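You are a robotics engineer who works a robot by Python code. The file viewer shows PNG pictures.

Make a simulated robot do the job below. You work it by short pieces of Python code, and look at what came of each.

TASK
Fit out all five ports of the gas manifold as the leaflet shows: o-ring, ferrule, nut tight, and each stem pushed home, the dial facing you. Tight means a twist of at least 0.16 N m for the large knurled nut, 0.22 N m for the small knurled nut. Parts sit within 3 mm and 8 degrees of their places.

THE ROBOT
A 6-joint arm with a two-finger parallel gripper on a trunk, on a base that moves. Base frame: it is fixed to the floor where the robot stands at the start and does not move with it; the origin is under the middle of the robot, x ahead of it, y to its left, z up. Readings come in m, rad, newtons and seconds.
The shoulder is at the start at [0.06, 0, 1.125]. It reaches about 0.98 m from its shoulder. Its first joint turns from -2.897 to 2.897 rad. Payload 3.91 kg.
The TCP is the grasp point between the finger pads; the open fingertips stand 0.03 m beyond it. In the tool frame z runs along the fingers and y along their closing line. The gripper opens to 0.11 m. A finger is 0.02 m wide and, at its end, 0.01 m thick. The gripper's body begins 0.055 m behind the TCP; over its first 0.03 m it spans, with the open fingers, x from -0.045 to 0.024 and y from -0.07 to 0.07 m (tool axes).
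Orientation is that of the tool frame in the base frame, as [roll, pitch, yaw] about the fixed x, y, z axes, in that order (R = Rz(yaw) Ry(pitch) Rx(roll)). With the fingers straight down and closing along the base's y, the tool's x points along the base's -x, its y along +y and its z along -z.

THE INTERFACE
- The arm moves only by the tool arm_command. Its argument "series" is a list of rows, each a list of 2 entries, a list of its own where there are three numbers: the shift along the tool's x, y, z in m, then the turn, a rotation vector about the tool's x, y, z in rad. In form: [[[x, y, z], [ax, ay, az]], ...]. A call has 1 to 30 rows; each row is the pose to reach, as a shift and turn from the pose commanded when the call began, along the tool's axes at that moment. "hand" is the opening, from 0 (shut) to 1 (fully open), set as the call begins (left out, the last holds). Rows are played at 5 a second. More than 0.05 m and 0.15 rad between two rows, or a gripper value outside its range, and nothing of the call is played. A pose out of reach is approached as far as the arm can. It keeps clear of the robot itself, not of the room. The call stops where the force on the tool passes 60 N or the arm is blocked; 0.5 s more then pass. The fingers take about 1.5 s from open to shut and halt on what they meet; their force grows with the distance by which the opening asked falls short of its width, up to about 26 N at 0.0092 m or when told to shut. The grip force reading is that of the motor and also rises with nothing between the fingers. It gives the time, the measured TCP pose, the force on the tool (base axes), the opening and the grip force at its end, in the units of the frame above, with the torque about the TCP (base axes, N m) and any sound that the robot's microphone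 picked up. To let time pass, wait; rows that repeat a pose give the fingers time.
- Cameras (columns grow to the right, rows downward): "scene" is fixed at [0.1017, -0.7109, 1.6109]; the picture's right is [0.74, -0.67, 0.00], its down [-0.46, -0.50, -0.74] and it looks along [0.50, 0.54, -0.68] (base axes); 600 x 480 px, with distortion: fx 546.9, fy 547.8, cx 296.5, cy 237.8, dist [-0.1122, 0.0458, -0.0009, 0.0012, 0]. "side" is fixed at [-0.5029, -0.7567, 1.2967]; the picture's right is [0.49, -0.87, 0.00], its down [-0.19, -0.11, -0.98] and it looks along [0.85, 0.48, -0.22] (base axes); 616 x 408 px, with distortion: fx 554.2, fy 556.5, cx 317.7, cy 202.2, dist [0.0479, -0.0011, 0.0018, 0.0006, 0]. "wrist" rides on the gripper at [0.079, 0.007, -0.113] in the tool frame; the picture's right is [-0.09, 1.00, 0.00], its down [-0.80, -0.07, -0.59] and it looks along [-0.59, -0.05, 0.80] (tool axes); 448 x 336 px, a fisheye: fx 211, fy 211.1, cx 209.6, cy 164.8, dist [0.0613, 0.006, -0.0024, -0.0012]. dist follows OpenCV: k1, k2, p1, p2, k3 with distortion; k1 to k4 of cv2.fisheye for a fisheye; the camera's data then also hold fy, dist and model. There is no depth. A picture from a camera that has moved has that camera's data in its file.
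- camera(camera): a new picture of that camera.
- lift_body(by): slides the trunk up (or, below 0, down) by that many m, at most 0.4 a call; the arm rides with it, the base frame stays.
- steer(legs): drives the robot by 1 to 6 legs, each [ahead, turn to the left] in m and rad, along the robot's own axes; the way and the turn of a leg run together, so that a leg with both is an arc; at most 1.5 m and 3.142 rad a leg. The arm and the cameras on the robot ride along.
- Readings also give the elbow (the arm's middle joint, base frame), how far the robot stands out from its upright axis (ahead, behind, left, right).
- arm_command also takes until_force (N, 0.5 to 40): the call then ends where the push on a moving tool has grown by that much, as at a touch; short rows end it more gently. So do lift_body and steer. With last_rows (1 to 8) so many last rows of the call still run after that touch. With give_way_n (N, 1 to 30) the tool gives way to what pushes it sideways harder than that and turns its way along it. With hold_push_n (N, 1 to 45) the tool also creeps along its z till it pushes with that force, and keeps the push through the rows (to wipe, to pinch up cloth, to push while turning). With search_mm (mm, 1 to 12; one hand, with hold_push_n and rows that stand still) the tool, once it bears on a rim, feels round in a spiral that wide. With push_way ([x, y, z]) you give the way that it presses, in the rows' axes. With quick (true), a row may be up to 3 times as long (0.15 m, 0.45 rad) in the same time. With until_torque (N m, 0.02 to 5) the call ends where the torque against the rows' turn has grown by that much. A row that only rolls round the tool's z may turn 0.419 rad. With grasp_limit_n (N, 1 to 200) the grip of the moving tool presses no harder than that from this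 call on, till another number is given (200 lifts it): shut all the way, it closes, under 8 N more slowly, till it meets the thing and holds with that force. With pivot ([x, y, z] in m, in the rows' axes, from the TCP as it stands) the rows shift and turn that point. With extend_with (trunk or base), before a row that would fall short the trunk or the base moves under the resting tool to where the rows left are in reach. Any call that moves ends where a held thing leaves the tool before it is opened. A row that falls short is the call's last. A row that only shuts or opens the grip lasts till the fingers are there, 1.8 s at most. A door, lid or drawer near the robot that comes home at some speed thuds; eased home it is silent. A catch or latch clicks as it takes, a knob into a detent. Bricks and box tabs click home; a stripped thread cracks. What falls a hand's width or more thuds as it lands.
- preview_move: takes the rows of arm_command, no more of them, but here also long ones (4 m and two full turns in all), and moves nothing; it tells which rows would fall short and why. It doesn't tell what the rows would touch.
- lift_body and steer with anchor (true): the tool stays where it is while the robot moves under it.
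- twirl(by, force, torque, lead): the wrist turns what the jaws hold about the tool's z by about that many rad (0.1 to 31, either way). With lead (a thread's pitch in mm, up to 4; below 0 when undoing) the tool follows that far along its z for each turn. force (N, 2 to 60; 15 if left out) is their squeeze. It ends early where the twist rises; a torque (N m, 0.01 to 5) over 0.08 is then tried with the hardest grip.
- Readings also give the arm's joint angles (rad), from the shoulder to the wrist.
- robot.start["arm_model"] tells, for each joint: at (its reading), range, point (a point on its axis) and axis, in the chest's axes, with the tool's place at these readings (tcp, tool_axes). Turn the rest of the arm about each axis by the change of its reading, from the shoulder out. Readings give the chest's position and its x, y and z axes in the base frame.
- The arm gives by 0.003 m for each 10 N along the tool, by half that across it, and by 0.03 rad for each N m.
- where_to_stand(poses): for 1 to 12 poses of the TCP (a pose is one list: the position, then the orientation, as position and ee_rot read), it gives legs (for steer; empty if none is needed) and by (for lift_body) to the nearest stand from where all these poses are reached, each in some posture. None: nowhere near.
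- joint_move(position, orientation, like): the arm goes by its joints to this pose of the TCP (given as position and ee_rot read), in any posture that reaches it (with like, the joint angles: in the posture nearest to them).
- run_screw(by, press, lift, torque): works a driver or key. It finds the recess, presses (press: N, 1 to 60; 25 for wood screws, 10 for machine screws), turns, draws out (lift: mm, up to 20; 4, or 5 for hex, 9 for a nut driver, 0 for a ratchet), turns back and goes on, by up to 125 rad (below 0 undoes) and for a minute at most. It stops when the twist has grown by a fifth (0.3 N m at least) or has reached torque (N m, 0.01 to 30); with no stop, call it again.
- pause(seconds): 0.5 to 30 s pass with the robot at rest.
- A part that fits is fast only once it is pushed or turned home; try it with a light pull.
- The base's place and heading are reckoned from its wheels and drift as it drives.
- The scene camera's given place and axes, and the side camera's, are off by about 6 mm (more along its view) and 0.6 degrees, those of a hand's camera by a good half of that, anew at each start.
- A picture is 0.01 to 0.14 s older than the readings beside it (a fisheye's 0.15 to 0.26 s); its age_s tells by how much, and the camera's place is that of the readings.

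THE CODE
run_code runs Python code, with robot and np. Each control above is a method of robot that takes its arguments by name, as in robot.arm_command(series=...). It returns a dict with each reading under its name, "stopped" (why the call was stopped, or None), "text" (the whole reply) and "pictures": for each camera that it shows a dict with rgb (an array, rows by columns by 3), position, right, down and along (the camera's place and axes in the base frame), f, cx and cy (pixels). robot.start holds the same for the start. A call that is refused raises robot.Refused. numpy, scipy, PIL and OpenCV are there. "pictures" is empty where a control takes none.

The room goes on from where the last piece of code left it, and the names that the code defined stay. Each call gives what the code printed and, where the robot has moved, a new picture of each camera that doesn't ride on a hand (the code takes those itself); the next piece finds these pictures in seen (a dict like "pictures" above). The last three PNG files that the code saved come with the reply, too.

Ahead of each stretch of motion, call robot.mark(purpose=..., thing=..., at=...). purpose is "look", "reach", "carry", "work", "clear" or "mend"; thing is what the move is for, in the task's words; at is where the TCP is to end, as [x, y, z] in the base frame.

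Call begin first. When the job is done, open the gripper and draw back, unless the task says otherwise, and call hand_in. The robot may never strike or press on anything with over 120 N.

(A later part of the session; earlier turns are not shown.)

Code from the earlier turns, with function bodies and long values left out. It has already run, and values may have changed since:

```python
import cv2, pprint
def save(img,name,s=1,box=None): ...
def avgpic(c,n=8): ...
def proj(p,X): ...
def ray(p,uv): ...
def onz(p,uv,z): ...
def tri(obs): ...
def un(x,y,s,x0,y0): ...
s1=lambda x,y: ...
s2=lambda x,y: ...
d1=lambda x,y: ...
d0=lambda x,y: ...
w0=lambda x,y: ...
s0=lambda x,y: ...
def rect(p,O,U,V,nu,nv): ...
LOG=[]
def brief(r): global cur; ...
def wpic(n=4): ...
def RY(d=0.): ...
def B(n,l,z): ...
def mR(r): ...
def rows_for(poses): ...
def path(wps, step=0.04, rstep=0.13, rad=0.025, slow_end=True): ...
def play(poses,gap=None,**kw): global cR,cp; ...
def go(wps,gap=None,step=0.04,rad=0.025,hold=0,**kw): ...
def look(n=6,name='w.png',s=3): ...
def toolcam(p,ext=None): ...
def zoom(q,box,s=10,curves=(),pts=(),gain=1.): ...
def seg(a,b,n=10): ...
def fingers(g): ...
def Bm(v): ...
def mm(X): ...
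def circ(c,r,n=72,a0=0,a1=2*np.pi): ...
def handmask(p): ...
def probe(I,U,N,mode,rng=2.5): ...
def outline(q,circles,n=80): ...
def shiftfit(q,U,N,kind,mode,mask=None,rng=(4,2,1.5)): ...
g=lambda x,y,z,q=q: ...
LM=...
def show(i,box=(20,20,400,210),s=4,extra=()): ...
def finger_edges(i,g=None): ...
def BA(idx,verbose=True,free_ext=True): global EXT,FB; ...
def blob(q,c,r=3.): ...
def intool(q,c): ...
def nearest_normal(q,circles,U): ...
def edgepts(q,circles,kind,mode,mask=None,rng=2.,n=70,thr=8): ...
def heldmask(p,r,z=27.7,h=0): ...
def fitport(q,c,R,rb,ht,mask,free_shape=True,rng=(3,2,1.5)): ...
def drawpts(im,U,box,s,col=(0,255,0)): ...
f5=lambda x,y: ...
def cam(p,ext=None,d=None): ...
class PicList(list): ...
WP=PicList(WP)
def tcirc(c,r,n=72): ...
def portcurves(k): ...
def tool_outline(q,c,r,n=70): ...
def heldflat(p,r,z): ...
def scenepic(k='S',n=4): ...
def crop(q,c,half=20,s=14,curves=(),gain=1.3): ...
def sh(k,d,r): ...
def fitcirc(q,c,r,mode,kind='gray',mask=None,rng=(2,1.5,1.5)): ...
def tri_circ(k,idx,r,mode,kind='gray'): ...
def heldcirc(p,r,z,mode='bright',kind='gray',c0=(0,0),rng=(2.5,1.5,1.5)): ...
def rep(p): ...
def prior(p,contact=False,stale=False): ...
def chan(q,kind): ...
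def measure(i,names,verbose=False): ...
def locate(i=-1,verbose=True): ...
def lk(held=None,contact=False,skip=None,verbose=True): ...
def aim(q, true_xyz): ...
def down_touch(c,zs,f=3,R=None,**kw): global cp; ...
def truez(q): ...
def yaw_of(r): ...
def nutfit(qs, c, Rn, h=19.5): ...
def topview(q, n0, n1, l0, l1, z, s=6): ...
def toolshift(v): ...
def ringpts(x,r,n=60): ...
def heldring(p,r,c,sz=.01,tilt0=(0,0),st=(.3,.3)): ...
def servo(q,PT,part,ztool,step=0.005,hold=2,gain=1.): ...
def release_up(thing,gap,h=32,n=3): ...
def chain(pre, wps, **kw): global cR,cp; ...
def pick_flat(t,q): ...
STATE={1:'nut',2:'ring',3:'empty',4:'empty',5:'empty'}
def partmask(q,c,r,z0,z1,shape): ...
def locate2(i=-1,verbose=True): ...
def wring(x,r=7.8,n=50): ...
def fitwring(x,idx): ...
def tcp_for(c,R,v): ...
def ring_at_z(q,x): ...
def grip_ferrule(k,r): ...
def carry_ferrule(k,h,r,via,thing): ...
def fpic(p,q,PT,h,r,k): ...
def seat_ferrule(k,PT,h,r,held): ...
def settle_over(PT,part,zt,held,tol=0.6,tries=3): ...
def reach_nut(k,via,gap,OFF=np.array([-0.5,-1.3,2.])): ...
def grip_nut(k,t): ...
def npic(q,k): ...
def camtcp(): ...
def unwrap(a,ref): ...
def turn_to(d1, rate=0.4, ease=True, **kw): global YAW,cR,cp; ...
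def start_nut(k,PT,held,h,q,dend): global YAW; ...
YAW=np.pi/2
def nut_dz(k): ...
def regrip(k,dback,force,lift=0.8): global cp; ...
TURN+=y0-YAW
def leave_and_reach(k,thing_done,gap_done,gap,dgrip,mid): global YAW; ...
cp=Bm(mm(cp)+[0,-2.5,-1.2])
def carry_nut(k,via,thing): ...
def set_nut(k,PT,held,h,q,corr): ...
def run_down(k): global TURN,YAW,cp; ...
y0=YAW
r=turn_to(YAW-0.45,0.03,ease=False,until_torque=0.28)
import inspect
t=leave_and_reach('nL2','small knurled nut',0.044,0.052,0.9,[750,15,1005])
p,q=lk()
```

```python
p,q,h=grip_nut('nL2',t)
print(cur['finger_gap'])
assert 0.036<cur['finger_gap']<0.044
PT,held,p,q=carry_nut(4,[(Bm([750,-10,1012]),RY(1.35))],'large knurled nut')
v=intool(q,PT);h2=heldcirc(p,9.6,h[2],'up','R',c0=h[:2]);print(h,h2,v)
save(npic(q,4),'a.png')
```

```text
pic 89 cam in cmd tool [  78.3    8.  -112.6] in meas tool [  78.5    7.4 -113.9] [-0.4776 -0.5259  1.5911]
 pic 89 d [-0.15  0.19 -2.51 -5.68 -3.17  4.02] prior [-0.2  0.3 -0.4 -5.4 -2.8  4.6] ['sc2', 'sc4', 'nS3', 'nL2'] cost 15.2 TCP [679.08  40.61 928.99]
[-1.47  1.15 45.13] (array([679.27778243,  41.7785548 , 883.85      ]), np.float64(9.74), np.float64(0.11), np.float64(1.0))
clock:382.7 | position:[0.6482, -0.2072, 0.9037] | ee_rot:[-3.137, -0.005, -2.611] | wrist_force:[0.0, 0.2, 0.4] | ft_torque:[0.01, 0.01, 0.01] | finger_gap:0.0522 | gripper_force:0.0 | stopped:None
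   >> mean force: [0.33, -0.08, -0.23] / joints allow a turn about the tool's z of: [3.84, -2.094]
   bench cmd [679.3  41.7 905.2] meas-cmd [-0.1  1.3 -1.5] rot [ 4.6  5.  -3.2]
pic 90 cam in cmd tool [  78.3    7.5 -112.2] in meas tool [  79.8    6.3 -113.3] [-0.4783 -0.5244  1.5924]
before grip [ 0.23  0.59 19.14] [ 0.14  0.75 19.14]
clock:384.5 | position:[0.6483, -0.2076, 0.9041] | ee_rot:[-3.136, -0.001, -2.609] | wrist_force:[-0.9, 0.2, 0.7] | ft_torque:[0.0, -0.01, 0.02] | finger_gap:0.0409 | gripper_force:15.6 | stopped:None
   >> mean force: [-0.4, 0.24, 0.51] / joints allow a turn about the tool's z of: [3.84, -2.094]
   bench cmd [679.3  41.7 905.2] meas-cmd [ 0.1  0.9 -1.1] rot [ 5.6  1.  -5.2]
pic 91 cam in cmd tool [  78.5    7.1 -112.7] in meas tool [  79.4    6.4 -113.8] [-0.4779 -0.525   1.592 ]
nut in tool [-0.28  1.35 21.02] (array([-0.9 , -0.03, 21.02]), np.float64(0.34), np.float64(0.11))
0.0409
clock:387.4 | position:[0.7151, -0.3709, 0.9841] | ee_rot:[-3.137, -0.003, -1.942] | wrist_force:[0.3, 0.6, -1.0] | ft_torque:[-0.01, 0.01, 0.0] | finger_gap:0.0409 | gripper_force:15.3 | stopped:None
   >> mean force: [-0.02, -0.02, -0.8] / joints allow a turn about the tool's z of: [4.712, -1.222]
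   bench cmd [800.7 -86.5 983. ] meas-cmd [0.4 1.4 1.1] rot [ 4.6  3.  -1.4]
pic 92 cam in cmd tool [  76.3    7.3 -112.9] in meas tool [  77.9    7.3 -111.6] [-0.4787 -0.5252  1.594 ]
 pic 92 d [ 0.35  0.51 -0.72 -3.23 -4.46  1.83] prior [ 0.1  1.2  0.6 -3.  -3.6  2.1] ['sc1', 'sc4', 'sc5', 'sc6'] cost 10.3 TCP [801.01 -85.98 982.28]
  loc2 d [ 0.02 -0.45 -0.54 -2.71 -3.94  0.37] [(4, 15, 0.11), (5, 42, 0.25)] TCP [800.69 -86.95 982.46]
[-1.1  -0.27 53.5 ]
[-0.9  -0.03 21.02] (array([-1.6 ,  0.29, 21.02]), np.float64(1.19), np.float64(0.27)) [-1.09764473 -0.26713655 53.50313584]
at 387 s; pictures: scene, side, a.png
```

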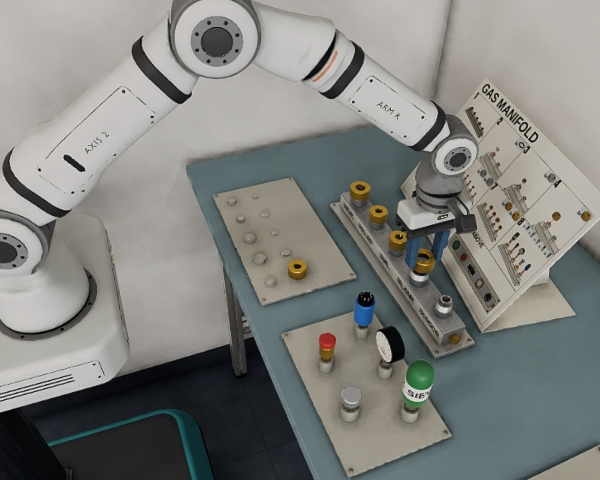

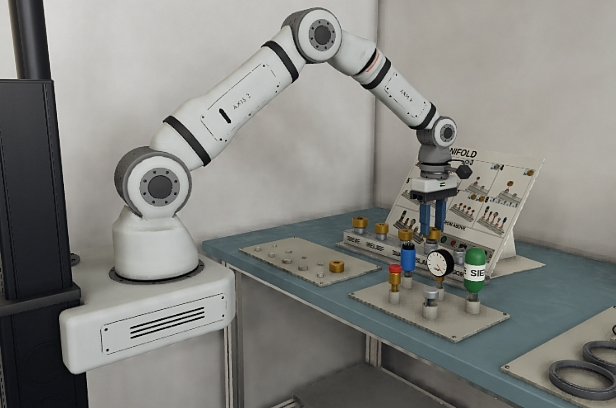

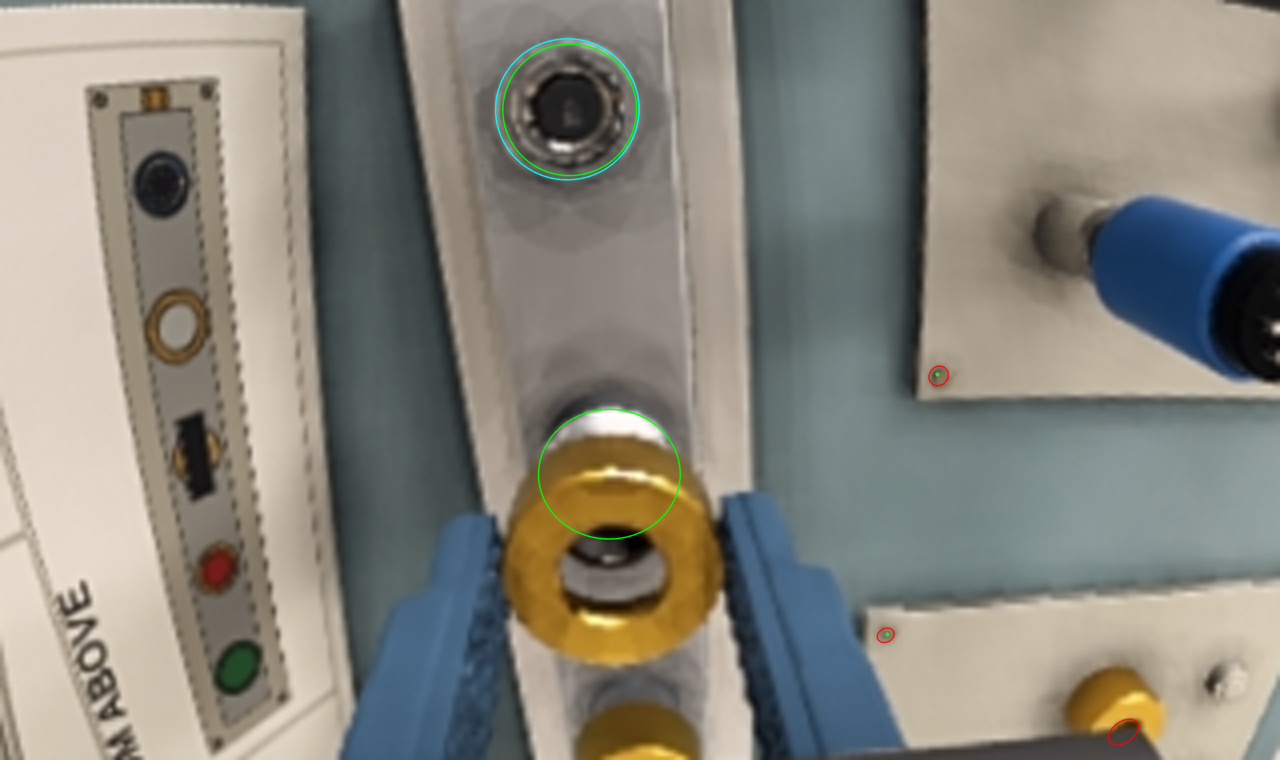

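```python
h=np.array([-0.5,0,20.5])
set_nut(4,PT,held,h,q,(-0.4,-0.2))
r,lo,hi=run_down(4)
print(TURN,YAW,lo,hi,r['stopped'])
```

```text
clock:390.1 | position:[0.7145, -0.3695, 0.9677] | ee_rot:[-3.139, -0.003, -1.942] | wrist_force:[-3.2, 0.5, -1.0] | ft_torque:[-0.01, 0.05, 0.0] | finger_gap:0.0409 | gripper_force:15.2 | stopped:stopped in row 11: the force on the tool changed by as much as was asked; the commanded pose now lies on the row's line, as far along as the tool got
   >> joints allow a turn about the tool's z of: [4.712, -1.222] / stopped in row 11: the force on the tool changed by as much as was asked; the commanded pose now lies on the row's line, as far along as the tool got
   (cmd pose now unknown: resync)
   bench cmd [800.  -84.  967.7] meas-cmd [0. 0. 0.] rot [ 2.6  3.  -1.4]
   touch; cmd [800.9 -86.1 967.1]
pic 93 cam in cmd tool [  76.1    7.2 -111.8] in meas tool [  78.5    6.1 -111. ] [-0.4764 -0.5254  1.5962]
on thread: rim in tool [ 0.53 -0.23 37.06] hole over rim 16.6
clock:393.4 | position:[0.7155, -0.3703, 0.9658] | ee_rot:[3.139, -0.001, -0.287] | wrist_force:[-1.6, 2.0, 3.6] | ft_torque:[0.17, 0.1, 0.02] | finger_gap:0.0404 | gripper_force:14.5 | stopped:None
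   >> joints allow a turn about the tool's z of: [0.0, -5.76]
   (cmd pose now unknown: resync)
   bench cmd [801.2 -84.4 965.8] meas-cmd [0. 0. 0.] rot [-2.6  1.   2. ]
   yaw -3.05 z 965.7
== turned 4.6 [np.float64(3.82), np.float64(-3.96)]
clock:397.9 | position:[0.7161, -0.3703, 0.9636] | ee_rot:[3.136, -0.004, -0.846] | wrist_force:[-1.3, 0.1, 0.3] | ft_torque:[0.02, -0.04, 0.01] | finger_gap:0.0493 | gripper_force:0.1 | stopped:None
   >> joints allow a turn about the tool's z of: [5.76, 0.0]
   bench cmd [800.9 -86.1 965.7] meas-cmd [ 0.9  1.9 -2.1] rot [-5.6  4.  -2.2]
   yaw 2.67 z 965.7
clock:398.9 | position:[0.7153, -0.3708, 0.9643] | ee_rot:[3.134, -0.003, -0.844] | wrist_force:[-2.0, -1.0, 0.6] | ft_torque:[0.0, -0.02, 0.02] | finger_gap:0.0408 | gripper_force:9.9 | stopped:None
   >> joints allow a turn about the tool's z of: [5.76, 0.0]
   bench cmd [800.9 -86.1 966.5] meas-cmd [ 0.3  1.1 -2.2] rot [-7.6  3.  -4.2]
clock:402.9 | position:[0.7152, -0.37, 0.9641] | ee_rot:[3.139, 0.002, -0.284] | wrist_force:[-3.4, -0.8, 2.4] | ft_torque:[0.01, 0.03, 0.04] | finger_gap:0.0405 | gripper_force:9.3 | stopped:None
   >> joints allow a turn about the tool's z of: [0.0, -5.76]
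   (cmd pose now unknown: resync)
   bench cmd [800.8 -84.3 964.1] meas-cmd [0. 0. 0.] rot [-2.6 -2.  -1. ]
   yaw -3.05 z 964.1
== turned 10.3 [np.float64(2.23), np.float64(-1.58)]
clock:407.4 | position:[0.7154, -0.3709, 0.9622] | ee_rot:[3.141, -0.004, -0.845] | wrist_force:[0.2, 0.0, 0.0] | ft_torque:[-0.02, 0.01, 0.01] | finger_gap:0.0495 | gripper_force:0.0 | stopped:None
   >> joints allow a turn about the tool's z of: [5.76, 0.0]
   bench cmd [800.9 -86.1 964.1] meas-cmd [ 0.5  1.1 -1.9] rot [-0.6  4.  -3.2]
   yaw 2.67 z 964.1
clock:408.3 | position:[0.716, -0.3695, 0.9629] | ee_rot:[3.139, -0.002, -0.843] | wrist_force:[-2.8, -2.5, 1.0] | ft_torque:[-0.02, -0.03, -0.01] | finger_gap:0.0408 | gripper_force:9.9 | stopped:None
   >> joints allow a turn about the tool's z of: [5.76, 0.0]
   bench cmd [800.9 -86.1 964.9] meas-cmd [ 0.5  2.6 -2. ] rot [-2.6  2.  -5.2]
clock:412.1 | position:[0.7141, -0.371, 0.9618] | ee_rot:[3.134, -0.001, -0.281] | wrist_force:[-2.3, -2.3, 3.1] | ft_torque:[0.06, 0.04, 0.02] | finger_gap:0.0407 | gripper_force:9.4 | stopped:None
   >> joints allow a turn about the tool's z of: [0.0, -5.76]
   (cmd pose now unknown: resync)
   bench cmd [800.2 -85.6 961.8] meas-cmd [0. 0. 0.] rot [-7.6  1.  -4. ]
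   yaw -3.05 z 961.9
== turned 16.1 [np.float64(1.01), np.float64(-3.05)]
clock:416.6 | position:[0.7156, -0.37, 0.96] | ee_rot:[3.137, -0.005, -0.843] | wrist_force:[-1.0, 0.3, -0.5] | ft_torque:[0.03, -0.02, 0.0] | finger_gap:0.0496 | gripper_force:0.1 | stopped:None
   >> joints allow a turn about the tool's z of: [5.76, 0.0]
   bench cmd [800.9 -86.1 961.9] meas-cmd [ 0.3  2.  -1.9] rot [-4.6  5.  -5.2]
   yaw 2.67 z 961.9
clock:417.6 | position:[0.7142, -0.3702, 0.96] | ee_rot:[3.136, -0.003, -0.841] | wrist_force:[-2.6, -1.4, -0.6] | ft_torque:[-0.02, 0.01, 0.01] | finger_gap:0.0407 | gripper_force:10.1 | stopped:None
   >> joints allow a turn about the tool's z of: [5.76, 0.0]
   bench cmd [800.9 -86.1 962.7] meas-cmd [-0.9  1.3 -2.7] rot [-5.6  3.  -7.2]
clock:420.8 | position:[0.7144, -0.3701, 0.9604] | ee_rot:[-3.135, -0.005, 2.944] | wrist_force:[-0.5, -0.3, 0.1] | ft_torque:[-0.01, 0.06, -0.04] | finger_gap:0.0406 | gripper_force:10.3 | stopped:stopped in row 14: the torque grew by the amount asked; the commanded pose is now the measured one
   >> joints allow a turn about the tool's z of: [3.316, -2.618] / stopped in row 14: the torque grew by the amount asked; the commanded pose is now the measured one
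   (cmd pose now unknown: resync)
   bench cmd [800.1 -84.6 960.4] meas-cmd [0. 0. 0.] rot [  -7.2   10.4 3054.1]
   yaw 0.18 z 960.1
== turned 18.6 [np.float64(0.27), np.float64(-3.53)]
18.55579508853184 0.17500123826305355 -3.054 2.666 stopped in row 14: the torque grew by the amount asked; the commanded pose is now the measured one
at 421 s; pictures: scene, side
```

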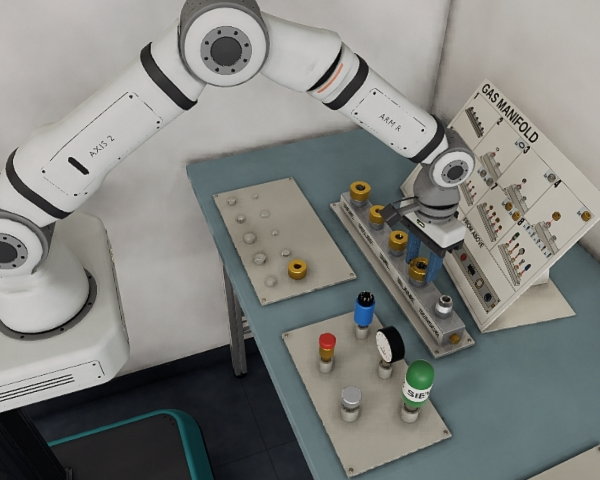

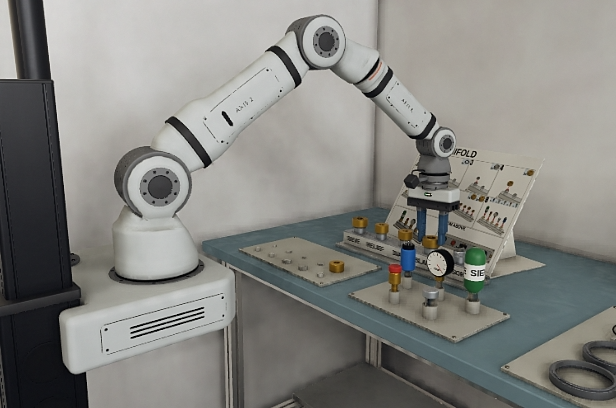

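```python
y0=YAW
r=turn_to(YAW-1.35,0.05,ease=False,wait=2,gap=0.0,grasp_limit_n=200,until_torque=0.24)
print(YAW-y0,r['stopped']); print(nut_dz(4)[0])
```

```text
clock:426.9 | position:[0.7146, -0.37, 0.9601] | ee_rot:[-3.133, 0.004, 1.601] | wrist_force:[0.0, 0.3, 0.1] | ft_torque:[-0.14, -0.24, 0.05] | finger_gap:0.0402 | gripper_force:25.5 | stopped:None
   >> joints allow a turn about the tool's z of: [1.92, -4.014]
   bench cmd [800.9 -86.1 960.1] meas-cmd [-0.6  1.6 -0. ] rot [ 8.6 -4.  -7. ]
   yaw -1.17 z 960.1
-1.35 None
[np.float64(0.28), np.float64(-0.24)]
at 427 s; pictures: scene, side
```

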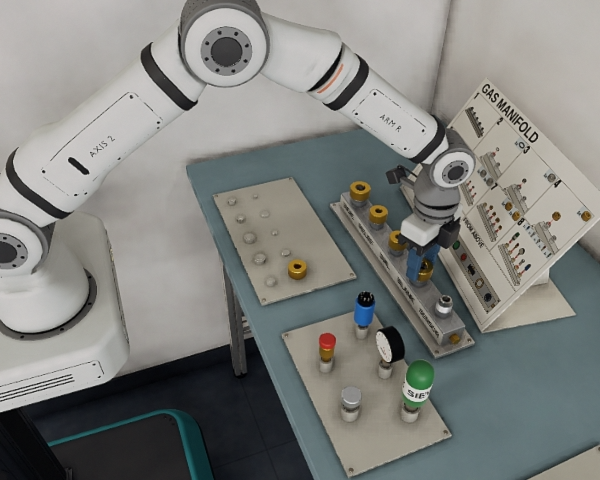

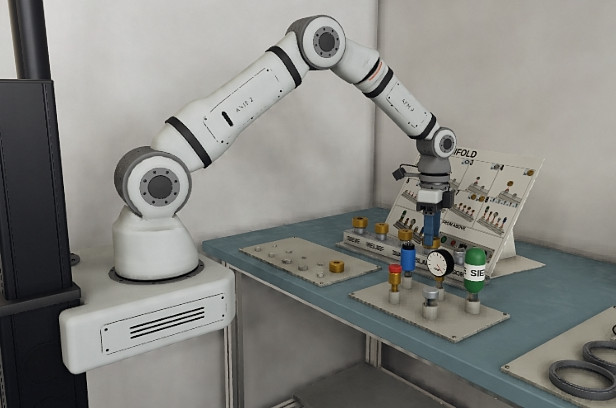

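```python
r=robot.pause(seconds=1.0);print(r['ft_torque'],r['ee_rot'])
y0=YAW
r=turn_to(YAW-1.1,0.04,ease=False,until_torque=0.22)
print(YAW-y0,r['stopped']); print(nut_dz(4)[0])
```

```text
[-0.1, -0.25, 0.03] [-3.133, 0.004, 1.601]
clock:428.9 | position:[0.7146, -0.3701, 0.96] | ee_rot:[-3.137, 0.003, 1.545] | wrist_force:[-0.9, 0.2, 1.0] | ft_torque:[-0.01, -0.02, -0.08] | finger_gap:0.0405 | gripper_force:25.5 | stopped:stopped in row 3: the torque grew by the amount asked; the commanded pose is now the measured one
   >> joints allow a turn about the tool's z of: [1.92, -4.014] / stopped in row 3: the torque grew by the amount asked; the commanded pose is now the measured one
   (cmd pose now unknown: resync)
   bench cmd [800.3 -84.6 960. ] meas-cmd [0. 0. 0.] rot [    2.6    -5.1 -1051. ]
   yaw -1.22 z 960.2
-0.04900511409071129 stopped in row 3: the torque grew by the amount asked; the commanded pose is now the measured one
[None, np.float64(-0.29)]
at 429 s; pictures: scene, side
```

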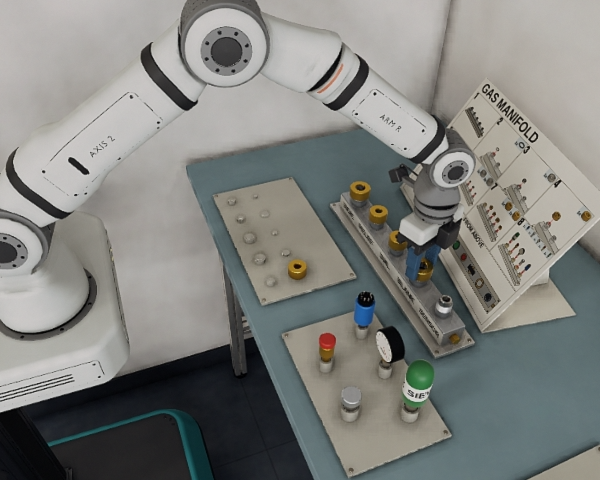

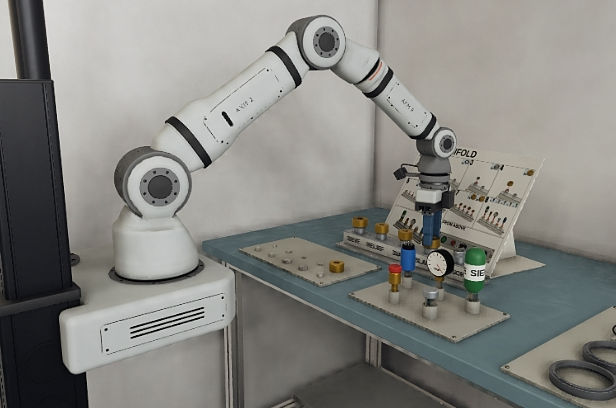

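```python
for i,L in enumerate(LOG):
    if L.get('clock') and abs(L['ft_torque'][2])>0.07 or (L.get('stopped') and ('torque' in L['stopped'] or 'twist' in L['stopped'])) or 'twist' in L['text'] or 'rolled' in L['text']:
        skip=('clock','position','ee_rot','wrist_force','ft_torque','finger_gap','gripper_force','joint angles','elbow','trunk travel','robot x','stands out','chest','joints allow')
        print(i,L['clock'],np.round(mm(L['position']),1),L['ee_rot'],L['ft_torque'],L['finger_gap'],L['gripper_force'],' / '.join(l for l in L['text'].split('\n') if not l.startswith(skip))[:400])
```

```text
25 105.8 [797.8 156.2 961. ] [3.138, -0.008, 0.311] [0.01, 0.02, 0.01] 0.0626 0.1 mean force: [0.03, -0.28, -0.61] / fingers rolled: 15.533 / strokes: 6
26 129.6 [798.1 154.6 959.5] [-3.141, 0.004, 2.625] [-0.01, 0.0, 0.0] 0.0617 0.0 mean force: [0.18, -0.12, 0.14] / fingers rolled: 1.501 / strokes: 3 / stopped: the twist at the wrist rose to the torque asked for
108 304.1 [798.   75.4 955.8] [-3.142, 0.004, 1.57] [0.03, -0.1, -0.06] 0.0342 10.5 stopped in row 22: the torque grew by the amount asked; the commanded pose is now the measured one
110 311.8 [799.6  77.3 955.3] [3.137, 0.002, 0.783] [-0.15, -0.06, -0.09] 0.0341 25.4 stopped in row 28: the torque grew by the amount asked; the commanded pose is now the measured one
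111 312.9 [799.7  77.3 955.3] [3.138, 0.004, 0.701] [0.15, 0.17, 0.31] 0.0341 25.1 
127 360.5 [799.1  -5.4 958.3] [-3.136, 0.002, 2.964] [0.02, -0.01, -0.06] 0.0342 7.8 stopped in row 13: the torque grew by the amount asked; the commanded pose is now the measured one
130 369.4 [799.1  -5.5 958.3] [-3.14, 0.004, 2.13] [0.0, -0.06, 0.26] 0.0343 25.3 
131 369.4 [799.1  -5.5 958.3] [-3.14, 0.004, 2.13] [0.0, -0.06, 0.26] 0.0343 25.3 
132 372.0 [799.2  -5.6 958.2] [-3.137, 0.001, 1.932] [-0.05, -0.13, 0.18] 0.0343 25.6 
133 376.1 [799.1  -5.6 958.2] [-3.139, 0.005, 1.789] [-0.08, -0.22, -0.07] 0.0343 25.5 stopped in row 6: the torque grew by the amount asked; the commanded pose is now the measured one
149 420.8 [800.1 -84.6 960.4] [-3.135, -0.005, 2.944] [-0.01, 0.06, -0.04] 0.0406 10.3 stopped in row 14: the torque grew by the amount asked; the commanded pose is now the measured one
151 428.9 [800.3 -84.6 960. ] [-3.137, 0.003, 1.545] [-0.01, -0.02, -0.08] 0.0405 25.5 stopped in row 3: the torque grew by the amount asked; the commanded pose is now the measured one
at 429 s; pictures: none, as the robot has not moved
```

```python
y0=YAW
r=turn_to(YAW-0.24,0.03,ease=False,until_torque=0.30)
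print(YAW-y0,r['stopped'])
```

```text
clock:429.7 | position:[0.7146, -0.3702, 0.96] | ee_rot:[-3.136, 0.003, 1.536] | wrist_force:[-1.0, 0.7, 0.5] | ft_torque:[-0.01, 0.01, -0.1] | finger_gap:0.0405 | gripper_force:25.3 | stopped:stopped in row 3: the torque grew by the amount asked; the commanded pose is now the measured one
   >> joints allow a turn about the tool's z of: [1.92, -4.014] / stopped in row 3: the torque grew by the amount asked; the commanded pose is now the measured one
   (cmd pose now unknown: resync)
   bench cmd [800.3 -84.7 960. ] meas-cmd [0. 0. 0.] rot [   5.2   -3.6 -231. ]
   yaw -1.23 z 959.4
-0.009002124227206254 stopped in row 3: the torque grew by the amount asked; the commanded pose is now the measured one
at 430 s; pictures: scene, side
```

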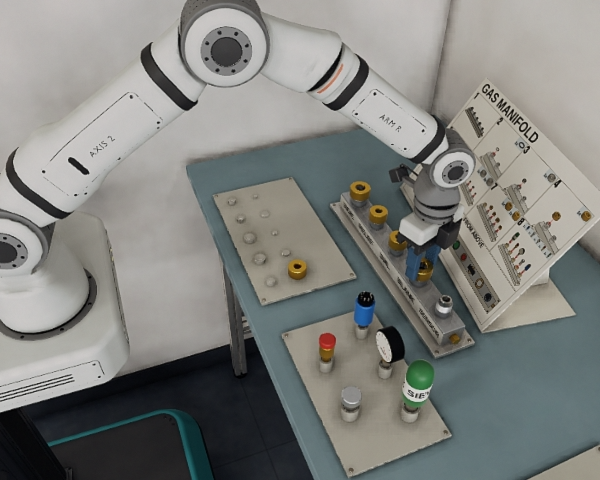

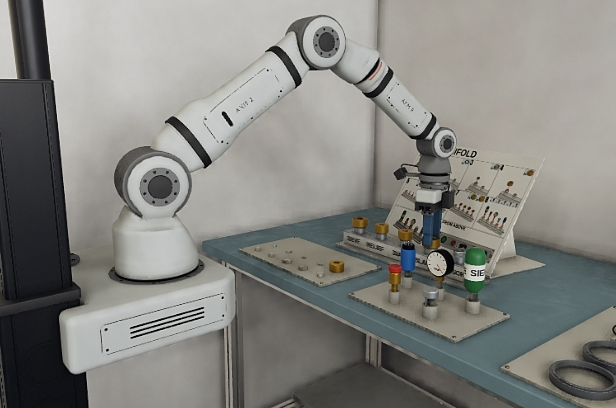

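```python
STATE[4]='nut'
cp=Bm([800.5,-86.1,960.3])
t=leave_and_reach('nS3','large knurled nut',0.0505,0.048,0.7,[735,-30,1005])
p,q=lk(); print(intool(q,t).round(2)); save(show(-1,(60,0,400,220),3),'a.png')
print(nut_dz(4)[0],nut_dz(1)[0])
```

```text
clock:431.5 | position:[0.7151, -0.3693, 0.9984] | ee_rot:[-3.136, 0.005, 1.874] | wrist_force:[-0.6, 0.8, -0.8] | ft_torque:[-0.02, -0.01, -0.03] | finger_gap:0.0503 | gripper_force:0.1 | stopped:None
   >> joints allow a turn about the tool's z of: [2.269, -3.665]
   bench cmd [800.5 -86.1 998.3] meas-cmd [-0.   2.5  0.1] rot [ 5.6 -5.  -8. ]
clock:434.7 | position:[0.5878, -0.1867, 0.9308] | ee_rot:[-3.142, -0.01, -2.811] | wrist_force:[-0.8, -0.4, -0.2] | ft_torque:[-0.01, 0.01, -0.01] | finger_gap:0.0473 | gripper_force:0.0 | stopped:None
   >> mean force: [0.15, -0.89, -0.13] / joints allow a turn about the tool's z of: [3.665, -2.269]
   bench cmd [617.5  38.9 931.5] meas-cmd [-2.1  1.2 -0.7] rot [-0.4 10.  -3.2]
pic 94 cam in cmd tool [  76.9    9.1 -112.6] in meas tool [  77.2    7.1 -112.5] [-0.4737 -0.5187  1.5923]
 pic 94 d [-1.47  0.37 -0.54 -7.32  7.36  4.03] prior [-0.9  1.2 -0.3 -7.2  7.   4.5] ['sc4', 'sc6', 'nS3'] cost 8.3 TCP [616.08  39.27 930.96]
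[-2.53  0.18 47.09]
[np.float64(0.03), np.float64(-3.97)] [np.float64(0.01), np.float64(-0.25)]
at 435 s; pictures: scene, side, a.png
```

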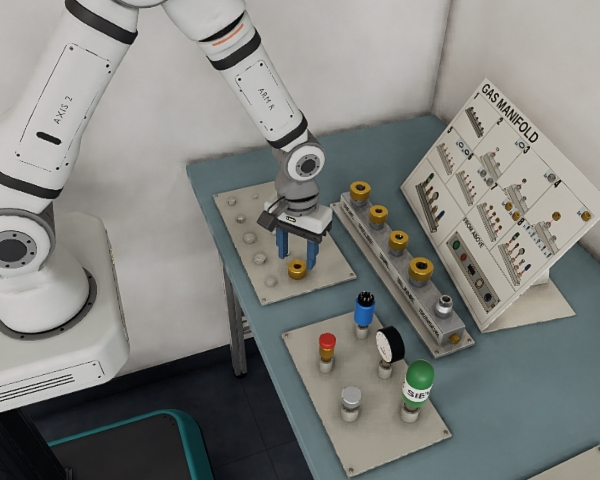

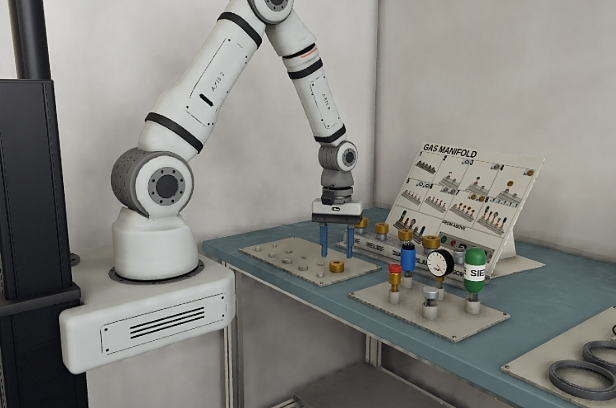

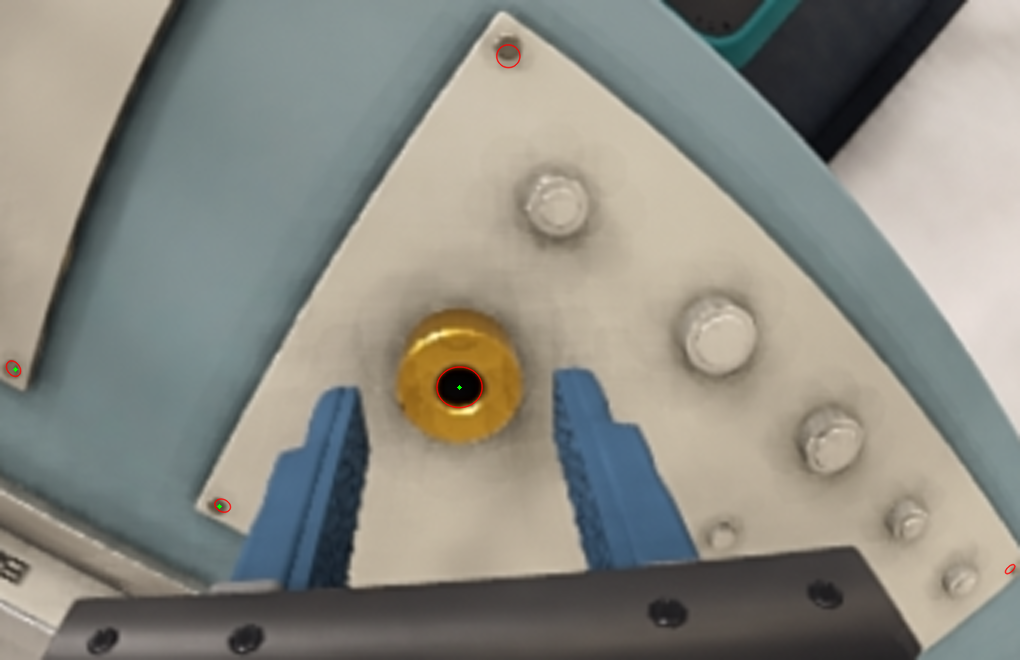

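```python
p,q,h=grip_nut('nS3',t)
print(cur['finger_gap'])
assert 0.031<cur['finger_gap']<0.037
PT,held,p,q=carry_nut(5,[(Bm([765,-50,1012]),RY(1.25))],'small knurled nut')
v=intool(q,PT);print(h,v)
save(npic(q,5),'a.png')
```

```text
pic 95 cam in cmd tool [  76.9    9.1 -112.6] in meas tool [  77.2    7.1 -112.5] [-0.4737 -0.5187  1.5923]
 pic 95 d [-1.47  0.38 -0.54 -7.31  7.38  3.97] prior [-0.9  1.2 -0.3 -7.2  7.   4.5] ['sc4', 'sc6', 'nS3'] cost 8.6 TCP [616.08  39.27 930.96]
[-2.53  0.17 47.09] (array([617.32178403,  40.57957407, 883.85      ]), np.float64(6.61), np.float64(0.1), np.float64(1.0))
clock:436.2 | position:[0.5904, -0.1874, 0.9033] | ee_rot:[-3.139, -0.012, -2.813] | wrist_force:[0.6, 0.1, 0.3] | ft_torque:[0.01, 0.02, 0.01] | finger_gap:0.0473 | gripper_force:0.1 | stopped:None
   >> mean force: [0.16, 0.02, 0.16] / joints allow a turn about the tool's z of: [3.665, -2.269]
   bench cmd [619.   40.4 903.2] meas-cmd [-0.9  0.   0.1] rot [ 2.6 12.  -1.2]
pic 96 cam in cmd tool [  77.     7.8 -112.1] in meas tool [  77.7    7.  -111.1] [-0.473  -0.5205  1.5947]
before grip [-0.73  1.76 18.27] [-0.78  1.82 18.27]
clock:437.3 | position:[0.5913, -0.1845, 0.9017] | ee_rot:[3.141, -0.005, -2.811] | wrist_force:[0.0, 0.9, 1.1] | ft_torque:[-0.03, 0.02, -0.01] | finger_gap:0.0342 | gripper_force:13.2 | stopped:None
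   >> mean force: [-0.16, 0.14, -0.05] / joints allow a turn about the tool's z of: [3.665, -2.269]
   bench cmd [618.5  41.9 903.2] meas-cmd [-0.6  1.5 -1.5] rot [-0.6  5.  -3.2]
pic 97 cam in cmd tool [  79.     7.6 -111.8] in meas tool [  80.     6.3 -112.9] [-0.4796 -0.5211  1.5948]
nut in tool [ 0.88 -0.2  17.64] (array([ 0.03,  0.03, 17.64]), np.float64(0.12), np.float64(0.17))
0.0342
clock:440.6 | position:[0.6859, -0.4463, 0.9822] | ee_rot:[3.136, -0.003, -1.942] | wrist_force:[-0.5, 0.4, 0.0] | ft_torque:[0.0, 0.01, 0.0] | finger_gap:0.0342 | gripper_force:13.3 | stopped:None
   >> mean force: [-0.02, 0.31, -0.86] / joints allow a turn about the tool's z of: [4.887, -1.047]
   bench cmd [ 801.5 -166.8  983. ] meas-cmd [-0.2  0.8 -0.8] rot [-5.6  3.  -1.4]
pic 98 cam in cmd tool [  76.7    6.9 -110.3] in meas tool [  77.8    7.5 -110.8] [-0.4813 -0.519   1.598 ]
 pic 98 d [ 0.31  0.63 -2.24 -4.38  4.08  0.73] prior [-0.2  0.8 -1.  -4.1  4.7  1.2] ['sc5', 'sc6'] cost 8.3 TCP [ 801.8  -166.14  980.76]
  loc2 d [ 1.02 -0.19 -1.48 -4.25  4.48  1.05] [(5, 19, -0.07)] TCP [ 802.51 -166.95  981.52]
[-0.91  0.28 52.56]
[ 0.03  0.03 17.64] [-0.91411421  0.28313179 52.55710442]
at 441 s; pictures: scene, side, a.png
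```

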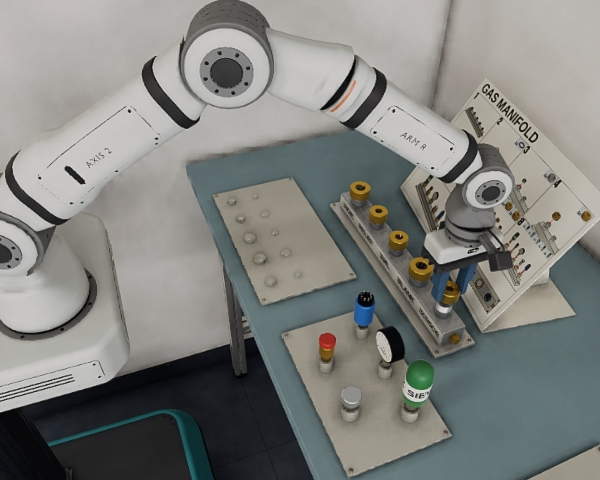

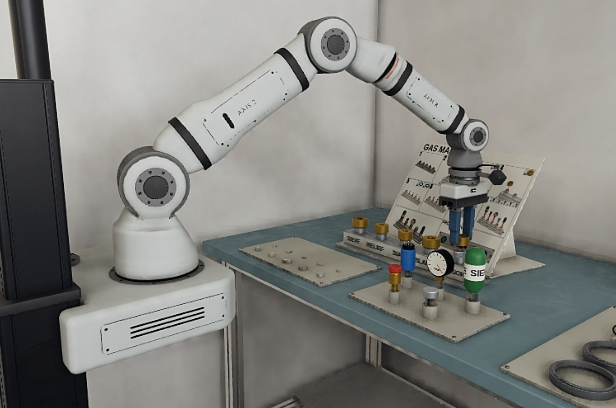

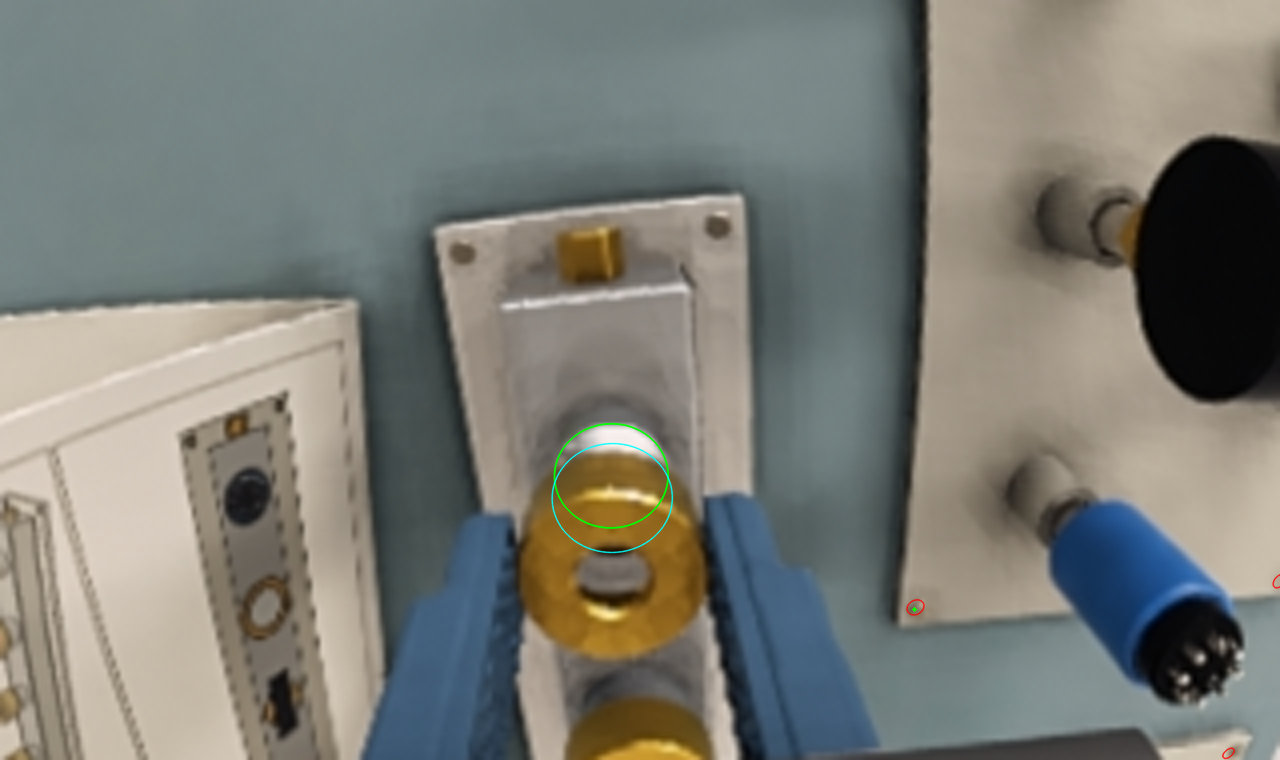

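```python
h=np.array([0.0,0,18.0])
set_nut(5,PT,held,h,q,(-0.6,0.1))
r,lo,hi=run_down(5)
print(TURN,YAW,lo,hi,r['stopped'])
```

```text
clock:443.6 | position:[0.6878, -0.4461, 0.9617] | ee_rot:[3.133, -0.003, -1.941] | wrist_force:[-0.5, -0.2, 0.9] | ft_torque:[0.05, 0.06, -0.01] | finger_gap:0.0342 | gripper_force:13.5 | stopped:stopped in row 13: the force on the tool changed by as much as was asked; the commanded pose now lies on the row's line, as far along as the tool got
   >> joints allow a turn about the tool's z of: [4.887, -1.047] / stopped in row 13: the force on the tool changed by as much as was asked; the commanded pose now lies on the row's line, as far along as the tool got
   (cmd pose now unknown: resync)
   bench cmd [ 803.  -165.1  961.7] meas-cmd [0. 0. 0.] rot [-8.6  3.  -2.4]
   touch; cmd [ 801.4 -166.2  962.6]
pic 99 cam in cmd tool [  75.8    5.8 -113.5] in meas tool [  77.2    8.6 -114.1] [-0.4841 -0.5171  1.5997]
on thread: rim in tool [ 1.07 -0.21 32.57] hole over rim 14.6
clock:447.1 | position:[0.6861, -0.4446, 0.9616] | ee_rot:[3.141, 0.009, -0.405] | wrist_force:[-2.7, 0.5, 3.1] | ft_torque:[0.17, 0.0, 0.03] | finger_gap:0.0344 | gripper_force:13.3 | stopped:None
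   >> joints allow a turn about the tool's z of: [0.0, -5.76]
   (cmd pose now unknown: resync)
   bench cmd [ 800.9 -164.3  961.6] meas-cmd [0. 0. 0.] rot [-0.6 -9.  -0. ]
   yaw -3.17 z 961.9
== turned 4.7 [np.float64(3.31), np.float64(-2.4)]
clock:451.6 | position:[0.6865, -0.4457, 0.9582] | ee_rot:[3.129, 0.005, -0.956] | wrist_force:[-0.5, 0.4, -1.0] | ft_torque:[-0.01, -0.02, 0.01] | finger_gap:0.0434 | gripper_force:0.0 | stopped:None
   >> joints allow a turn about the tool's z of: [5.76, 0.0]
   bench cmd [ 801.4 -166.2  961.9] meas-cmd [ 0.3  1.  -3.7] rot [-12.6  -4.9 -12.2]
   yaw 2.55 z 961.9
clock:452.5 | position:[0.6868, -0.4465, 0.96] | ee_rot:[3.138, -0.002, -0.962] | wrist_force:[-0.6, -0.2, 0.4] | ft_torque:[-0.05, -0.02, 0.04] | finger_gap:0.0346 | gripper_force:7.8 | stopped:None
   >> joints allow a turn about the tool's z of: [5.76, 0.0]
   bench cmd [ 801.4 -166.2  962.7] meas-cmd [ 0.8  0.3 -2.7] rot [-3.6  2.  -6.2]
clock:456.4 | position:[0.6862, -0.4454, 0.9578] | ee_rot:[3.138, 0.004, -0.401] | wrist_force:[0.4, -0.5, 0.7] | ft_torque:[0.0, 0.04, 0.01] | finger_gap:0.0346 | gripper_force:10.9 | stopped:None
   >> joints allow a turn about the tool's z of: [0.0, -5.76]
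   (cmd pose now unknown: resync)
   bench cmd [ 801.3 -165.   957.8] meas-cmd [0. 0. 0.] rot [-3.6 -4.  -4. ]
   yaw -3.17 z 958.3
== turned 10.5 [np.float64(2.0), np.float64(-3.87)]
clock:460.5 | position:[0.6868, -0.4455, 0.9555] | ee_rot:[3.132, 0.001, -0.959] | wrist_force:[0.1, -0.4, 0.6] | ft_torque:[0.01, 0.02, -0.02] | finger_gap:0.0438 | gripper_force:0.1 | stopped:None
   >> joints allow a turn about the tool's z of: [5.76, 0.0]
   bench cmd [ 801.4 -166.2  958.3] meas-cmd [ 0.5  1.2 -2.8] rot [-9.6 -1.  -9.2]
   yaw 2.55 z 958.3
clock:461.4 | position:[0.6864, -0.4448, 0.9572] | ee_rot:[3.134, 0.003, -0.964] | wrist_force:[-1.9, 0.8, -0.3] | ft_torque:[0.01, -0.02, -0.01] | finger_gap:0.035 | gripper_force:8.7 | stopped:None
   >> joints allow a turn about the tool's z of: [5.76, 0.0]
   bench cmd [ 801.4 -166.2  959.1] meas-cmd [-0.2  1.8 -1.9] rot [-7.6 -3.  -4.2]
clock:465.3 | position:[0.6875, -0.4446, 0.9554] | ee_rot:[3.14, 0.002, -0.404] | wrist_force:[-0.5, 0.3, 2.9] | ft_torque:[0.01, 0.04, 0.01] | finger_gap:0.0349 | gripper_force:8.4 | stopped:None
   >> joints allow a turn about the tool's z of: [0.0, -5.76]
   (cmd pose now unknown: resync)
   bench cmd [ 802.2 -163.8  955.4] meas-cmd [0. 0. 0.] rot [-1.6 -2.  -1. ]
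   yaw -3.17 z 955.1
== turned 16.2 [np.float64(0.12), np.float64(-5.14)]
clock:469.4 | position:[0.6871, -0.445, 0.9527] | ee_rot:[3.133, 0.001, -0.964] | wrist_force:[0.7, 0.0, 0.5] | ft_torque:[0.0, 0.01, 0.01] | finger_gap:0.0428 | gripper_force:0.0 | stopped:None
   >> joints allow a turn about the tool's z of: [5.76, 0.0]
   bench cmd [ 801.4 -166.2  955.1] meas-cmd [ 0.6  1.8 -2.4] rot [-8.6 -1.  -4.2]
   yaw 2.55 z 955.1
clock:470.4 | position:[0.6867, -0.4458, 0.9552] | ee_rot:[3.133, 0.001, -0.962] | wrist_force:[-0.9, -1.8, -0.2] | ft_torque:[0.0, 0.02, -0.01] | finger_gap:0.0348 | gripper_force:10.6 | stopped:None
   >> joints allow a turn about the tool's z of: [5.76, 0.0]
   bench cmd [ 801.4 -166.2  955.9] meas-cmd [ 0.5  0.9 -0.7] rot [-8.6 -1.  -6.2]
clock:473.4 | position:[0.6865, -0.4443, 0.9532] | ee_rot:[-3.139, -0.005, -3.102] | wrist_force:[0.0, -0.6, 0.5] | ft_torque:[0.05, 0.04, -0.05] | finger_gap:0.0348 | gripper_force:9.5 | stopped:stopped in row 11: the torque grew by the amount asked; the commanded pose is now the measured one
   >> joints allow a turn about the tool's z of: [3.665, -2.269] / stopped in row 11: the torque grew by the amount asked; the commanded pose is now the measured one
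   (cmd pose now unknown: resync)
   bench cmd [ 801.1 -163.9  953.2] meas-cmd [0. 0. 0.] rot [  -6.    5. 2697.]
   yaw 0.41 z 953.6
== turned 18.3 [np.float64(-0.16), np.float64(-5.01)]
18.318606203039838 0.41219012375505854 -3.174 2.546 stopped in row 11: the torque grew by the amount asked; the commanded pose is now the measured one
at 473 s; pictures: scene, side
```

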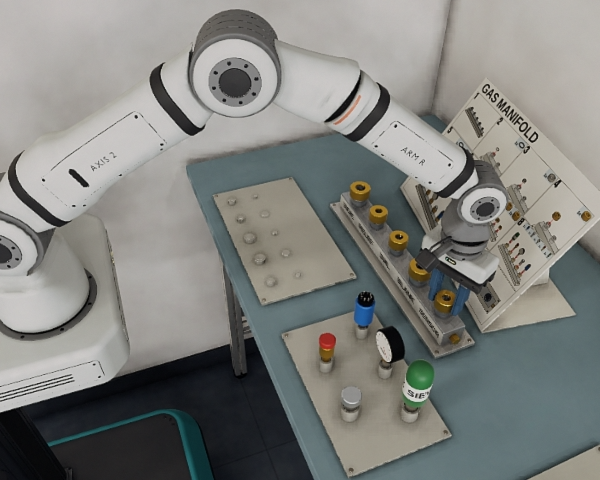

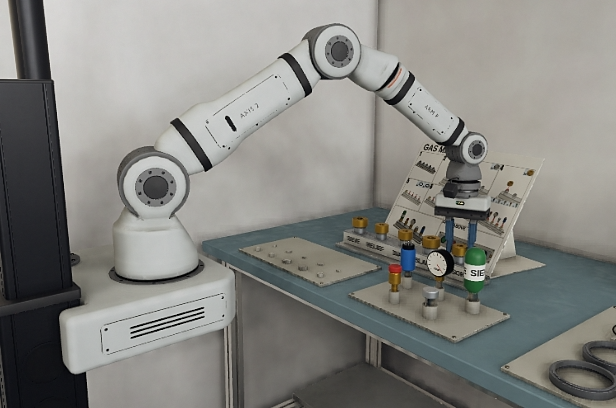

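```python
y0=YAW
r=turn_to(YAW-1.25,0.045,ease=False,wait=2,gap=0.0,grasp_limit_n=200,until_torque=0.31)
print(YAW-y0,r['stopped']); print(nut_dz(5)[0])
```

```text
clock:480.9 | position:[0.6867, -0.4447, 0.9531] | ee_rot:[-3.14, -0.009, 2.366] | wrist_force:[1.6, -1.0, 0.1] | ft_torque:[0.08, 0.0, 0.02] | finger_gap:0.0342 | gripper_force:25.0 | stopped:stopped in row 22: the torque grew by the amount asked; the commanded pose is now the measured one
   >> joints allow a turn about the tool's z of: [2.793, -2.967] / stopped in row 22: the torque grew by the amount asked; the commanded pose is now the measured one
   (cmd pose now unknown: resync)
   bench cmd [ 801.5 -164.2  953.1] meas-cmd [0. 0. 0.] rot [   3.5    8.5 -434.8]
   yaw -0.4 z 953.8
-0.8151749220793141 stopped in row 22: the torque grew by the amount asked; the commanded pose is now the measured one
[np.float64(-0.53), None]
at 481 s; pictures: scene, side
```

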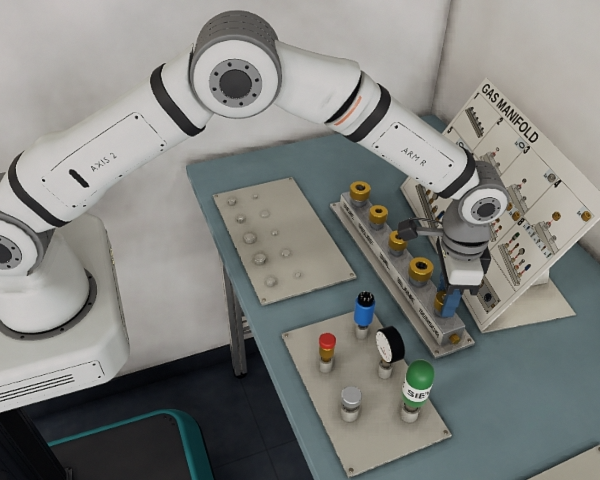

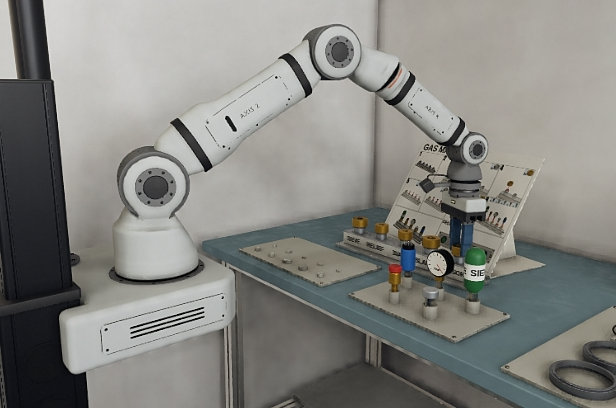

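```python
y0=YAW
r=turn_to(YAW-0.18,0.03,ease=False,until_torque=0.36)
print(YAW-y0,r['stopped'],r['ft_torque'])
```

```text
clock:483.5 | position:[0.6867, -0.4448, 0.9531] | ee_rot:[-3.14, -0.006, 2.211] | wrist_force:[-1.0, 0.5, 2.0] | ft_torque:[0.05, -0.17, -0.03] | finger_gap:0.0342 | gripper_force:25.0 | stopped:stopped in row 6: the torque grew by the amount asked; the commanded pose is now the measured one
   >> joints allow a turn about the tool's z of: [2.618, -3.142] / stopped in row 6: the torque grew by the amount asked; the commanded pose is now the measured one
   (cmd pose now unknown: resync)
   bench cmd [ 801.5 -164.3  953.1] meas-cmd [0. 0. 0.] rot [  1.7   6.  -25. ]
   yaw -0.56 z 953.8
-0.15500826227095932 stopped in row 6: the torque grew by the amount asked; the commanded pose is now the measured one [0.05, -0.17, -0.03]
at 484 s; pictures: scene, side
```

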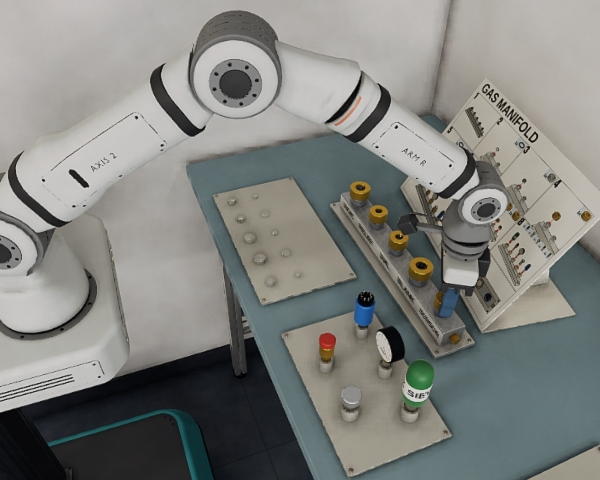

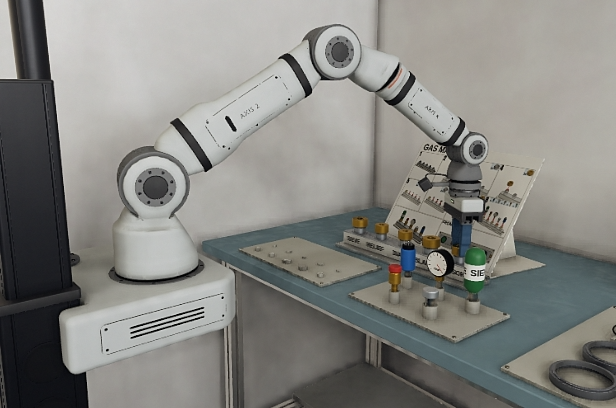

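```python
STATE[5]='nut'
Sn=scenepic('S',8);Dn=scenepic('D',8)
save(zoom(Sn,np.array([275,275,465,480]),6),'a.png')
save(zoom(Dn,np.array([340,225,520,350]),7),'b.png')
im=np.hstack([cv2.resize(WP[i]['rgb'],None,fx=2,fy=2,interpolation=cv2.INTER_CUBIC) for i in (0,1)])
save(im,'c.png')
for i in (0,1,92,98): print(i,mm(cam(WP[i])['position']).round(1))
```

```text
0 [ 508.7  -14.2 1259.7]
1 [ 479.   155.1 1137.3]
92 [ 795.7 -164.4 1097. ]
98 [ 798.6 -244.3 1096.2]
at 484 s; pictures: a.png, b.png, c.png
```

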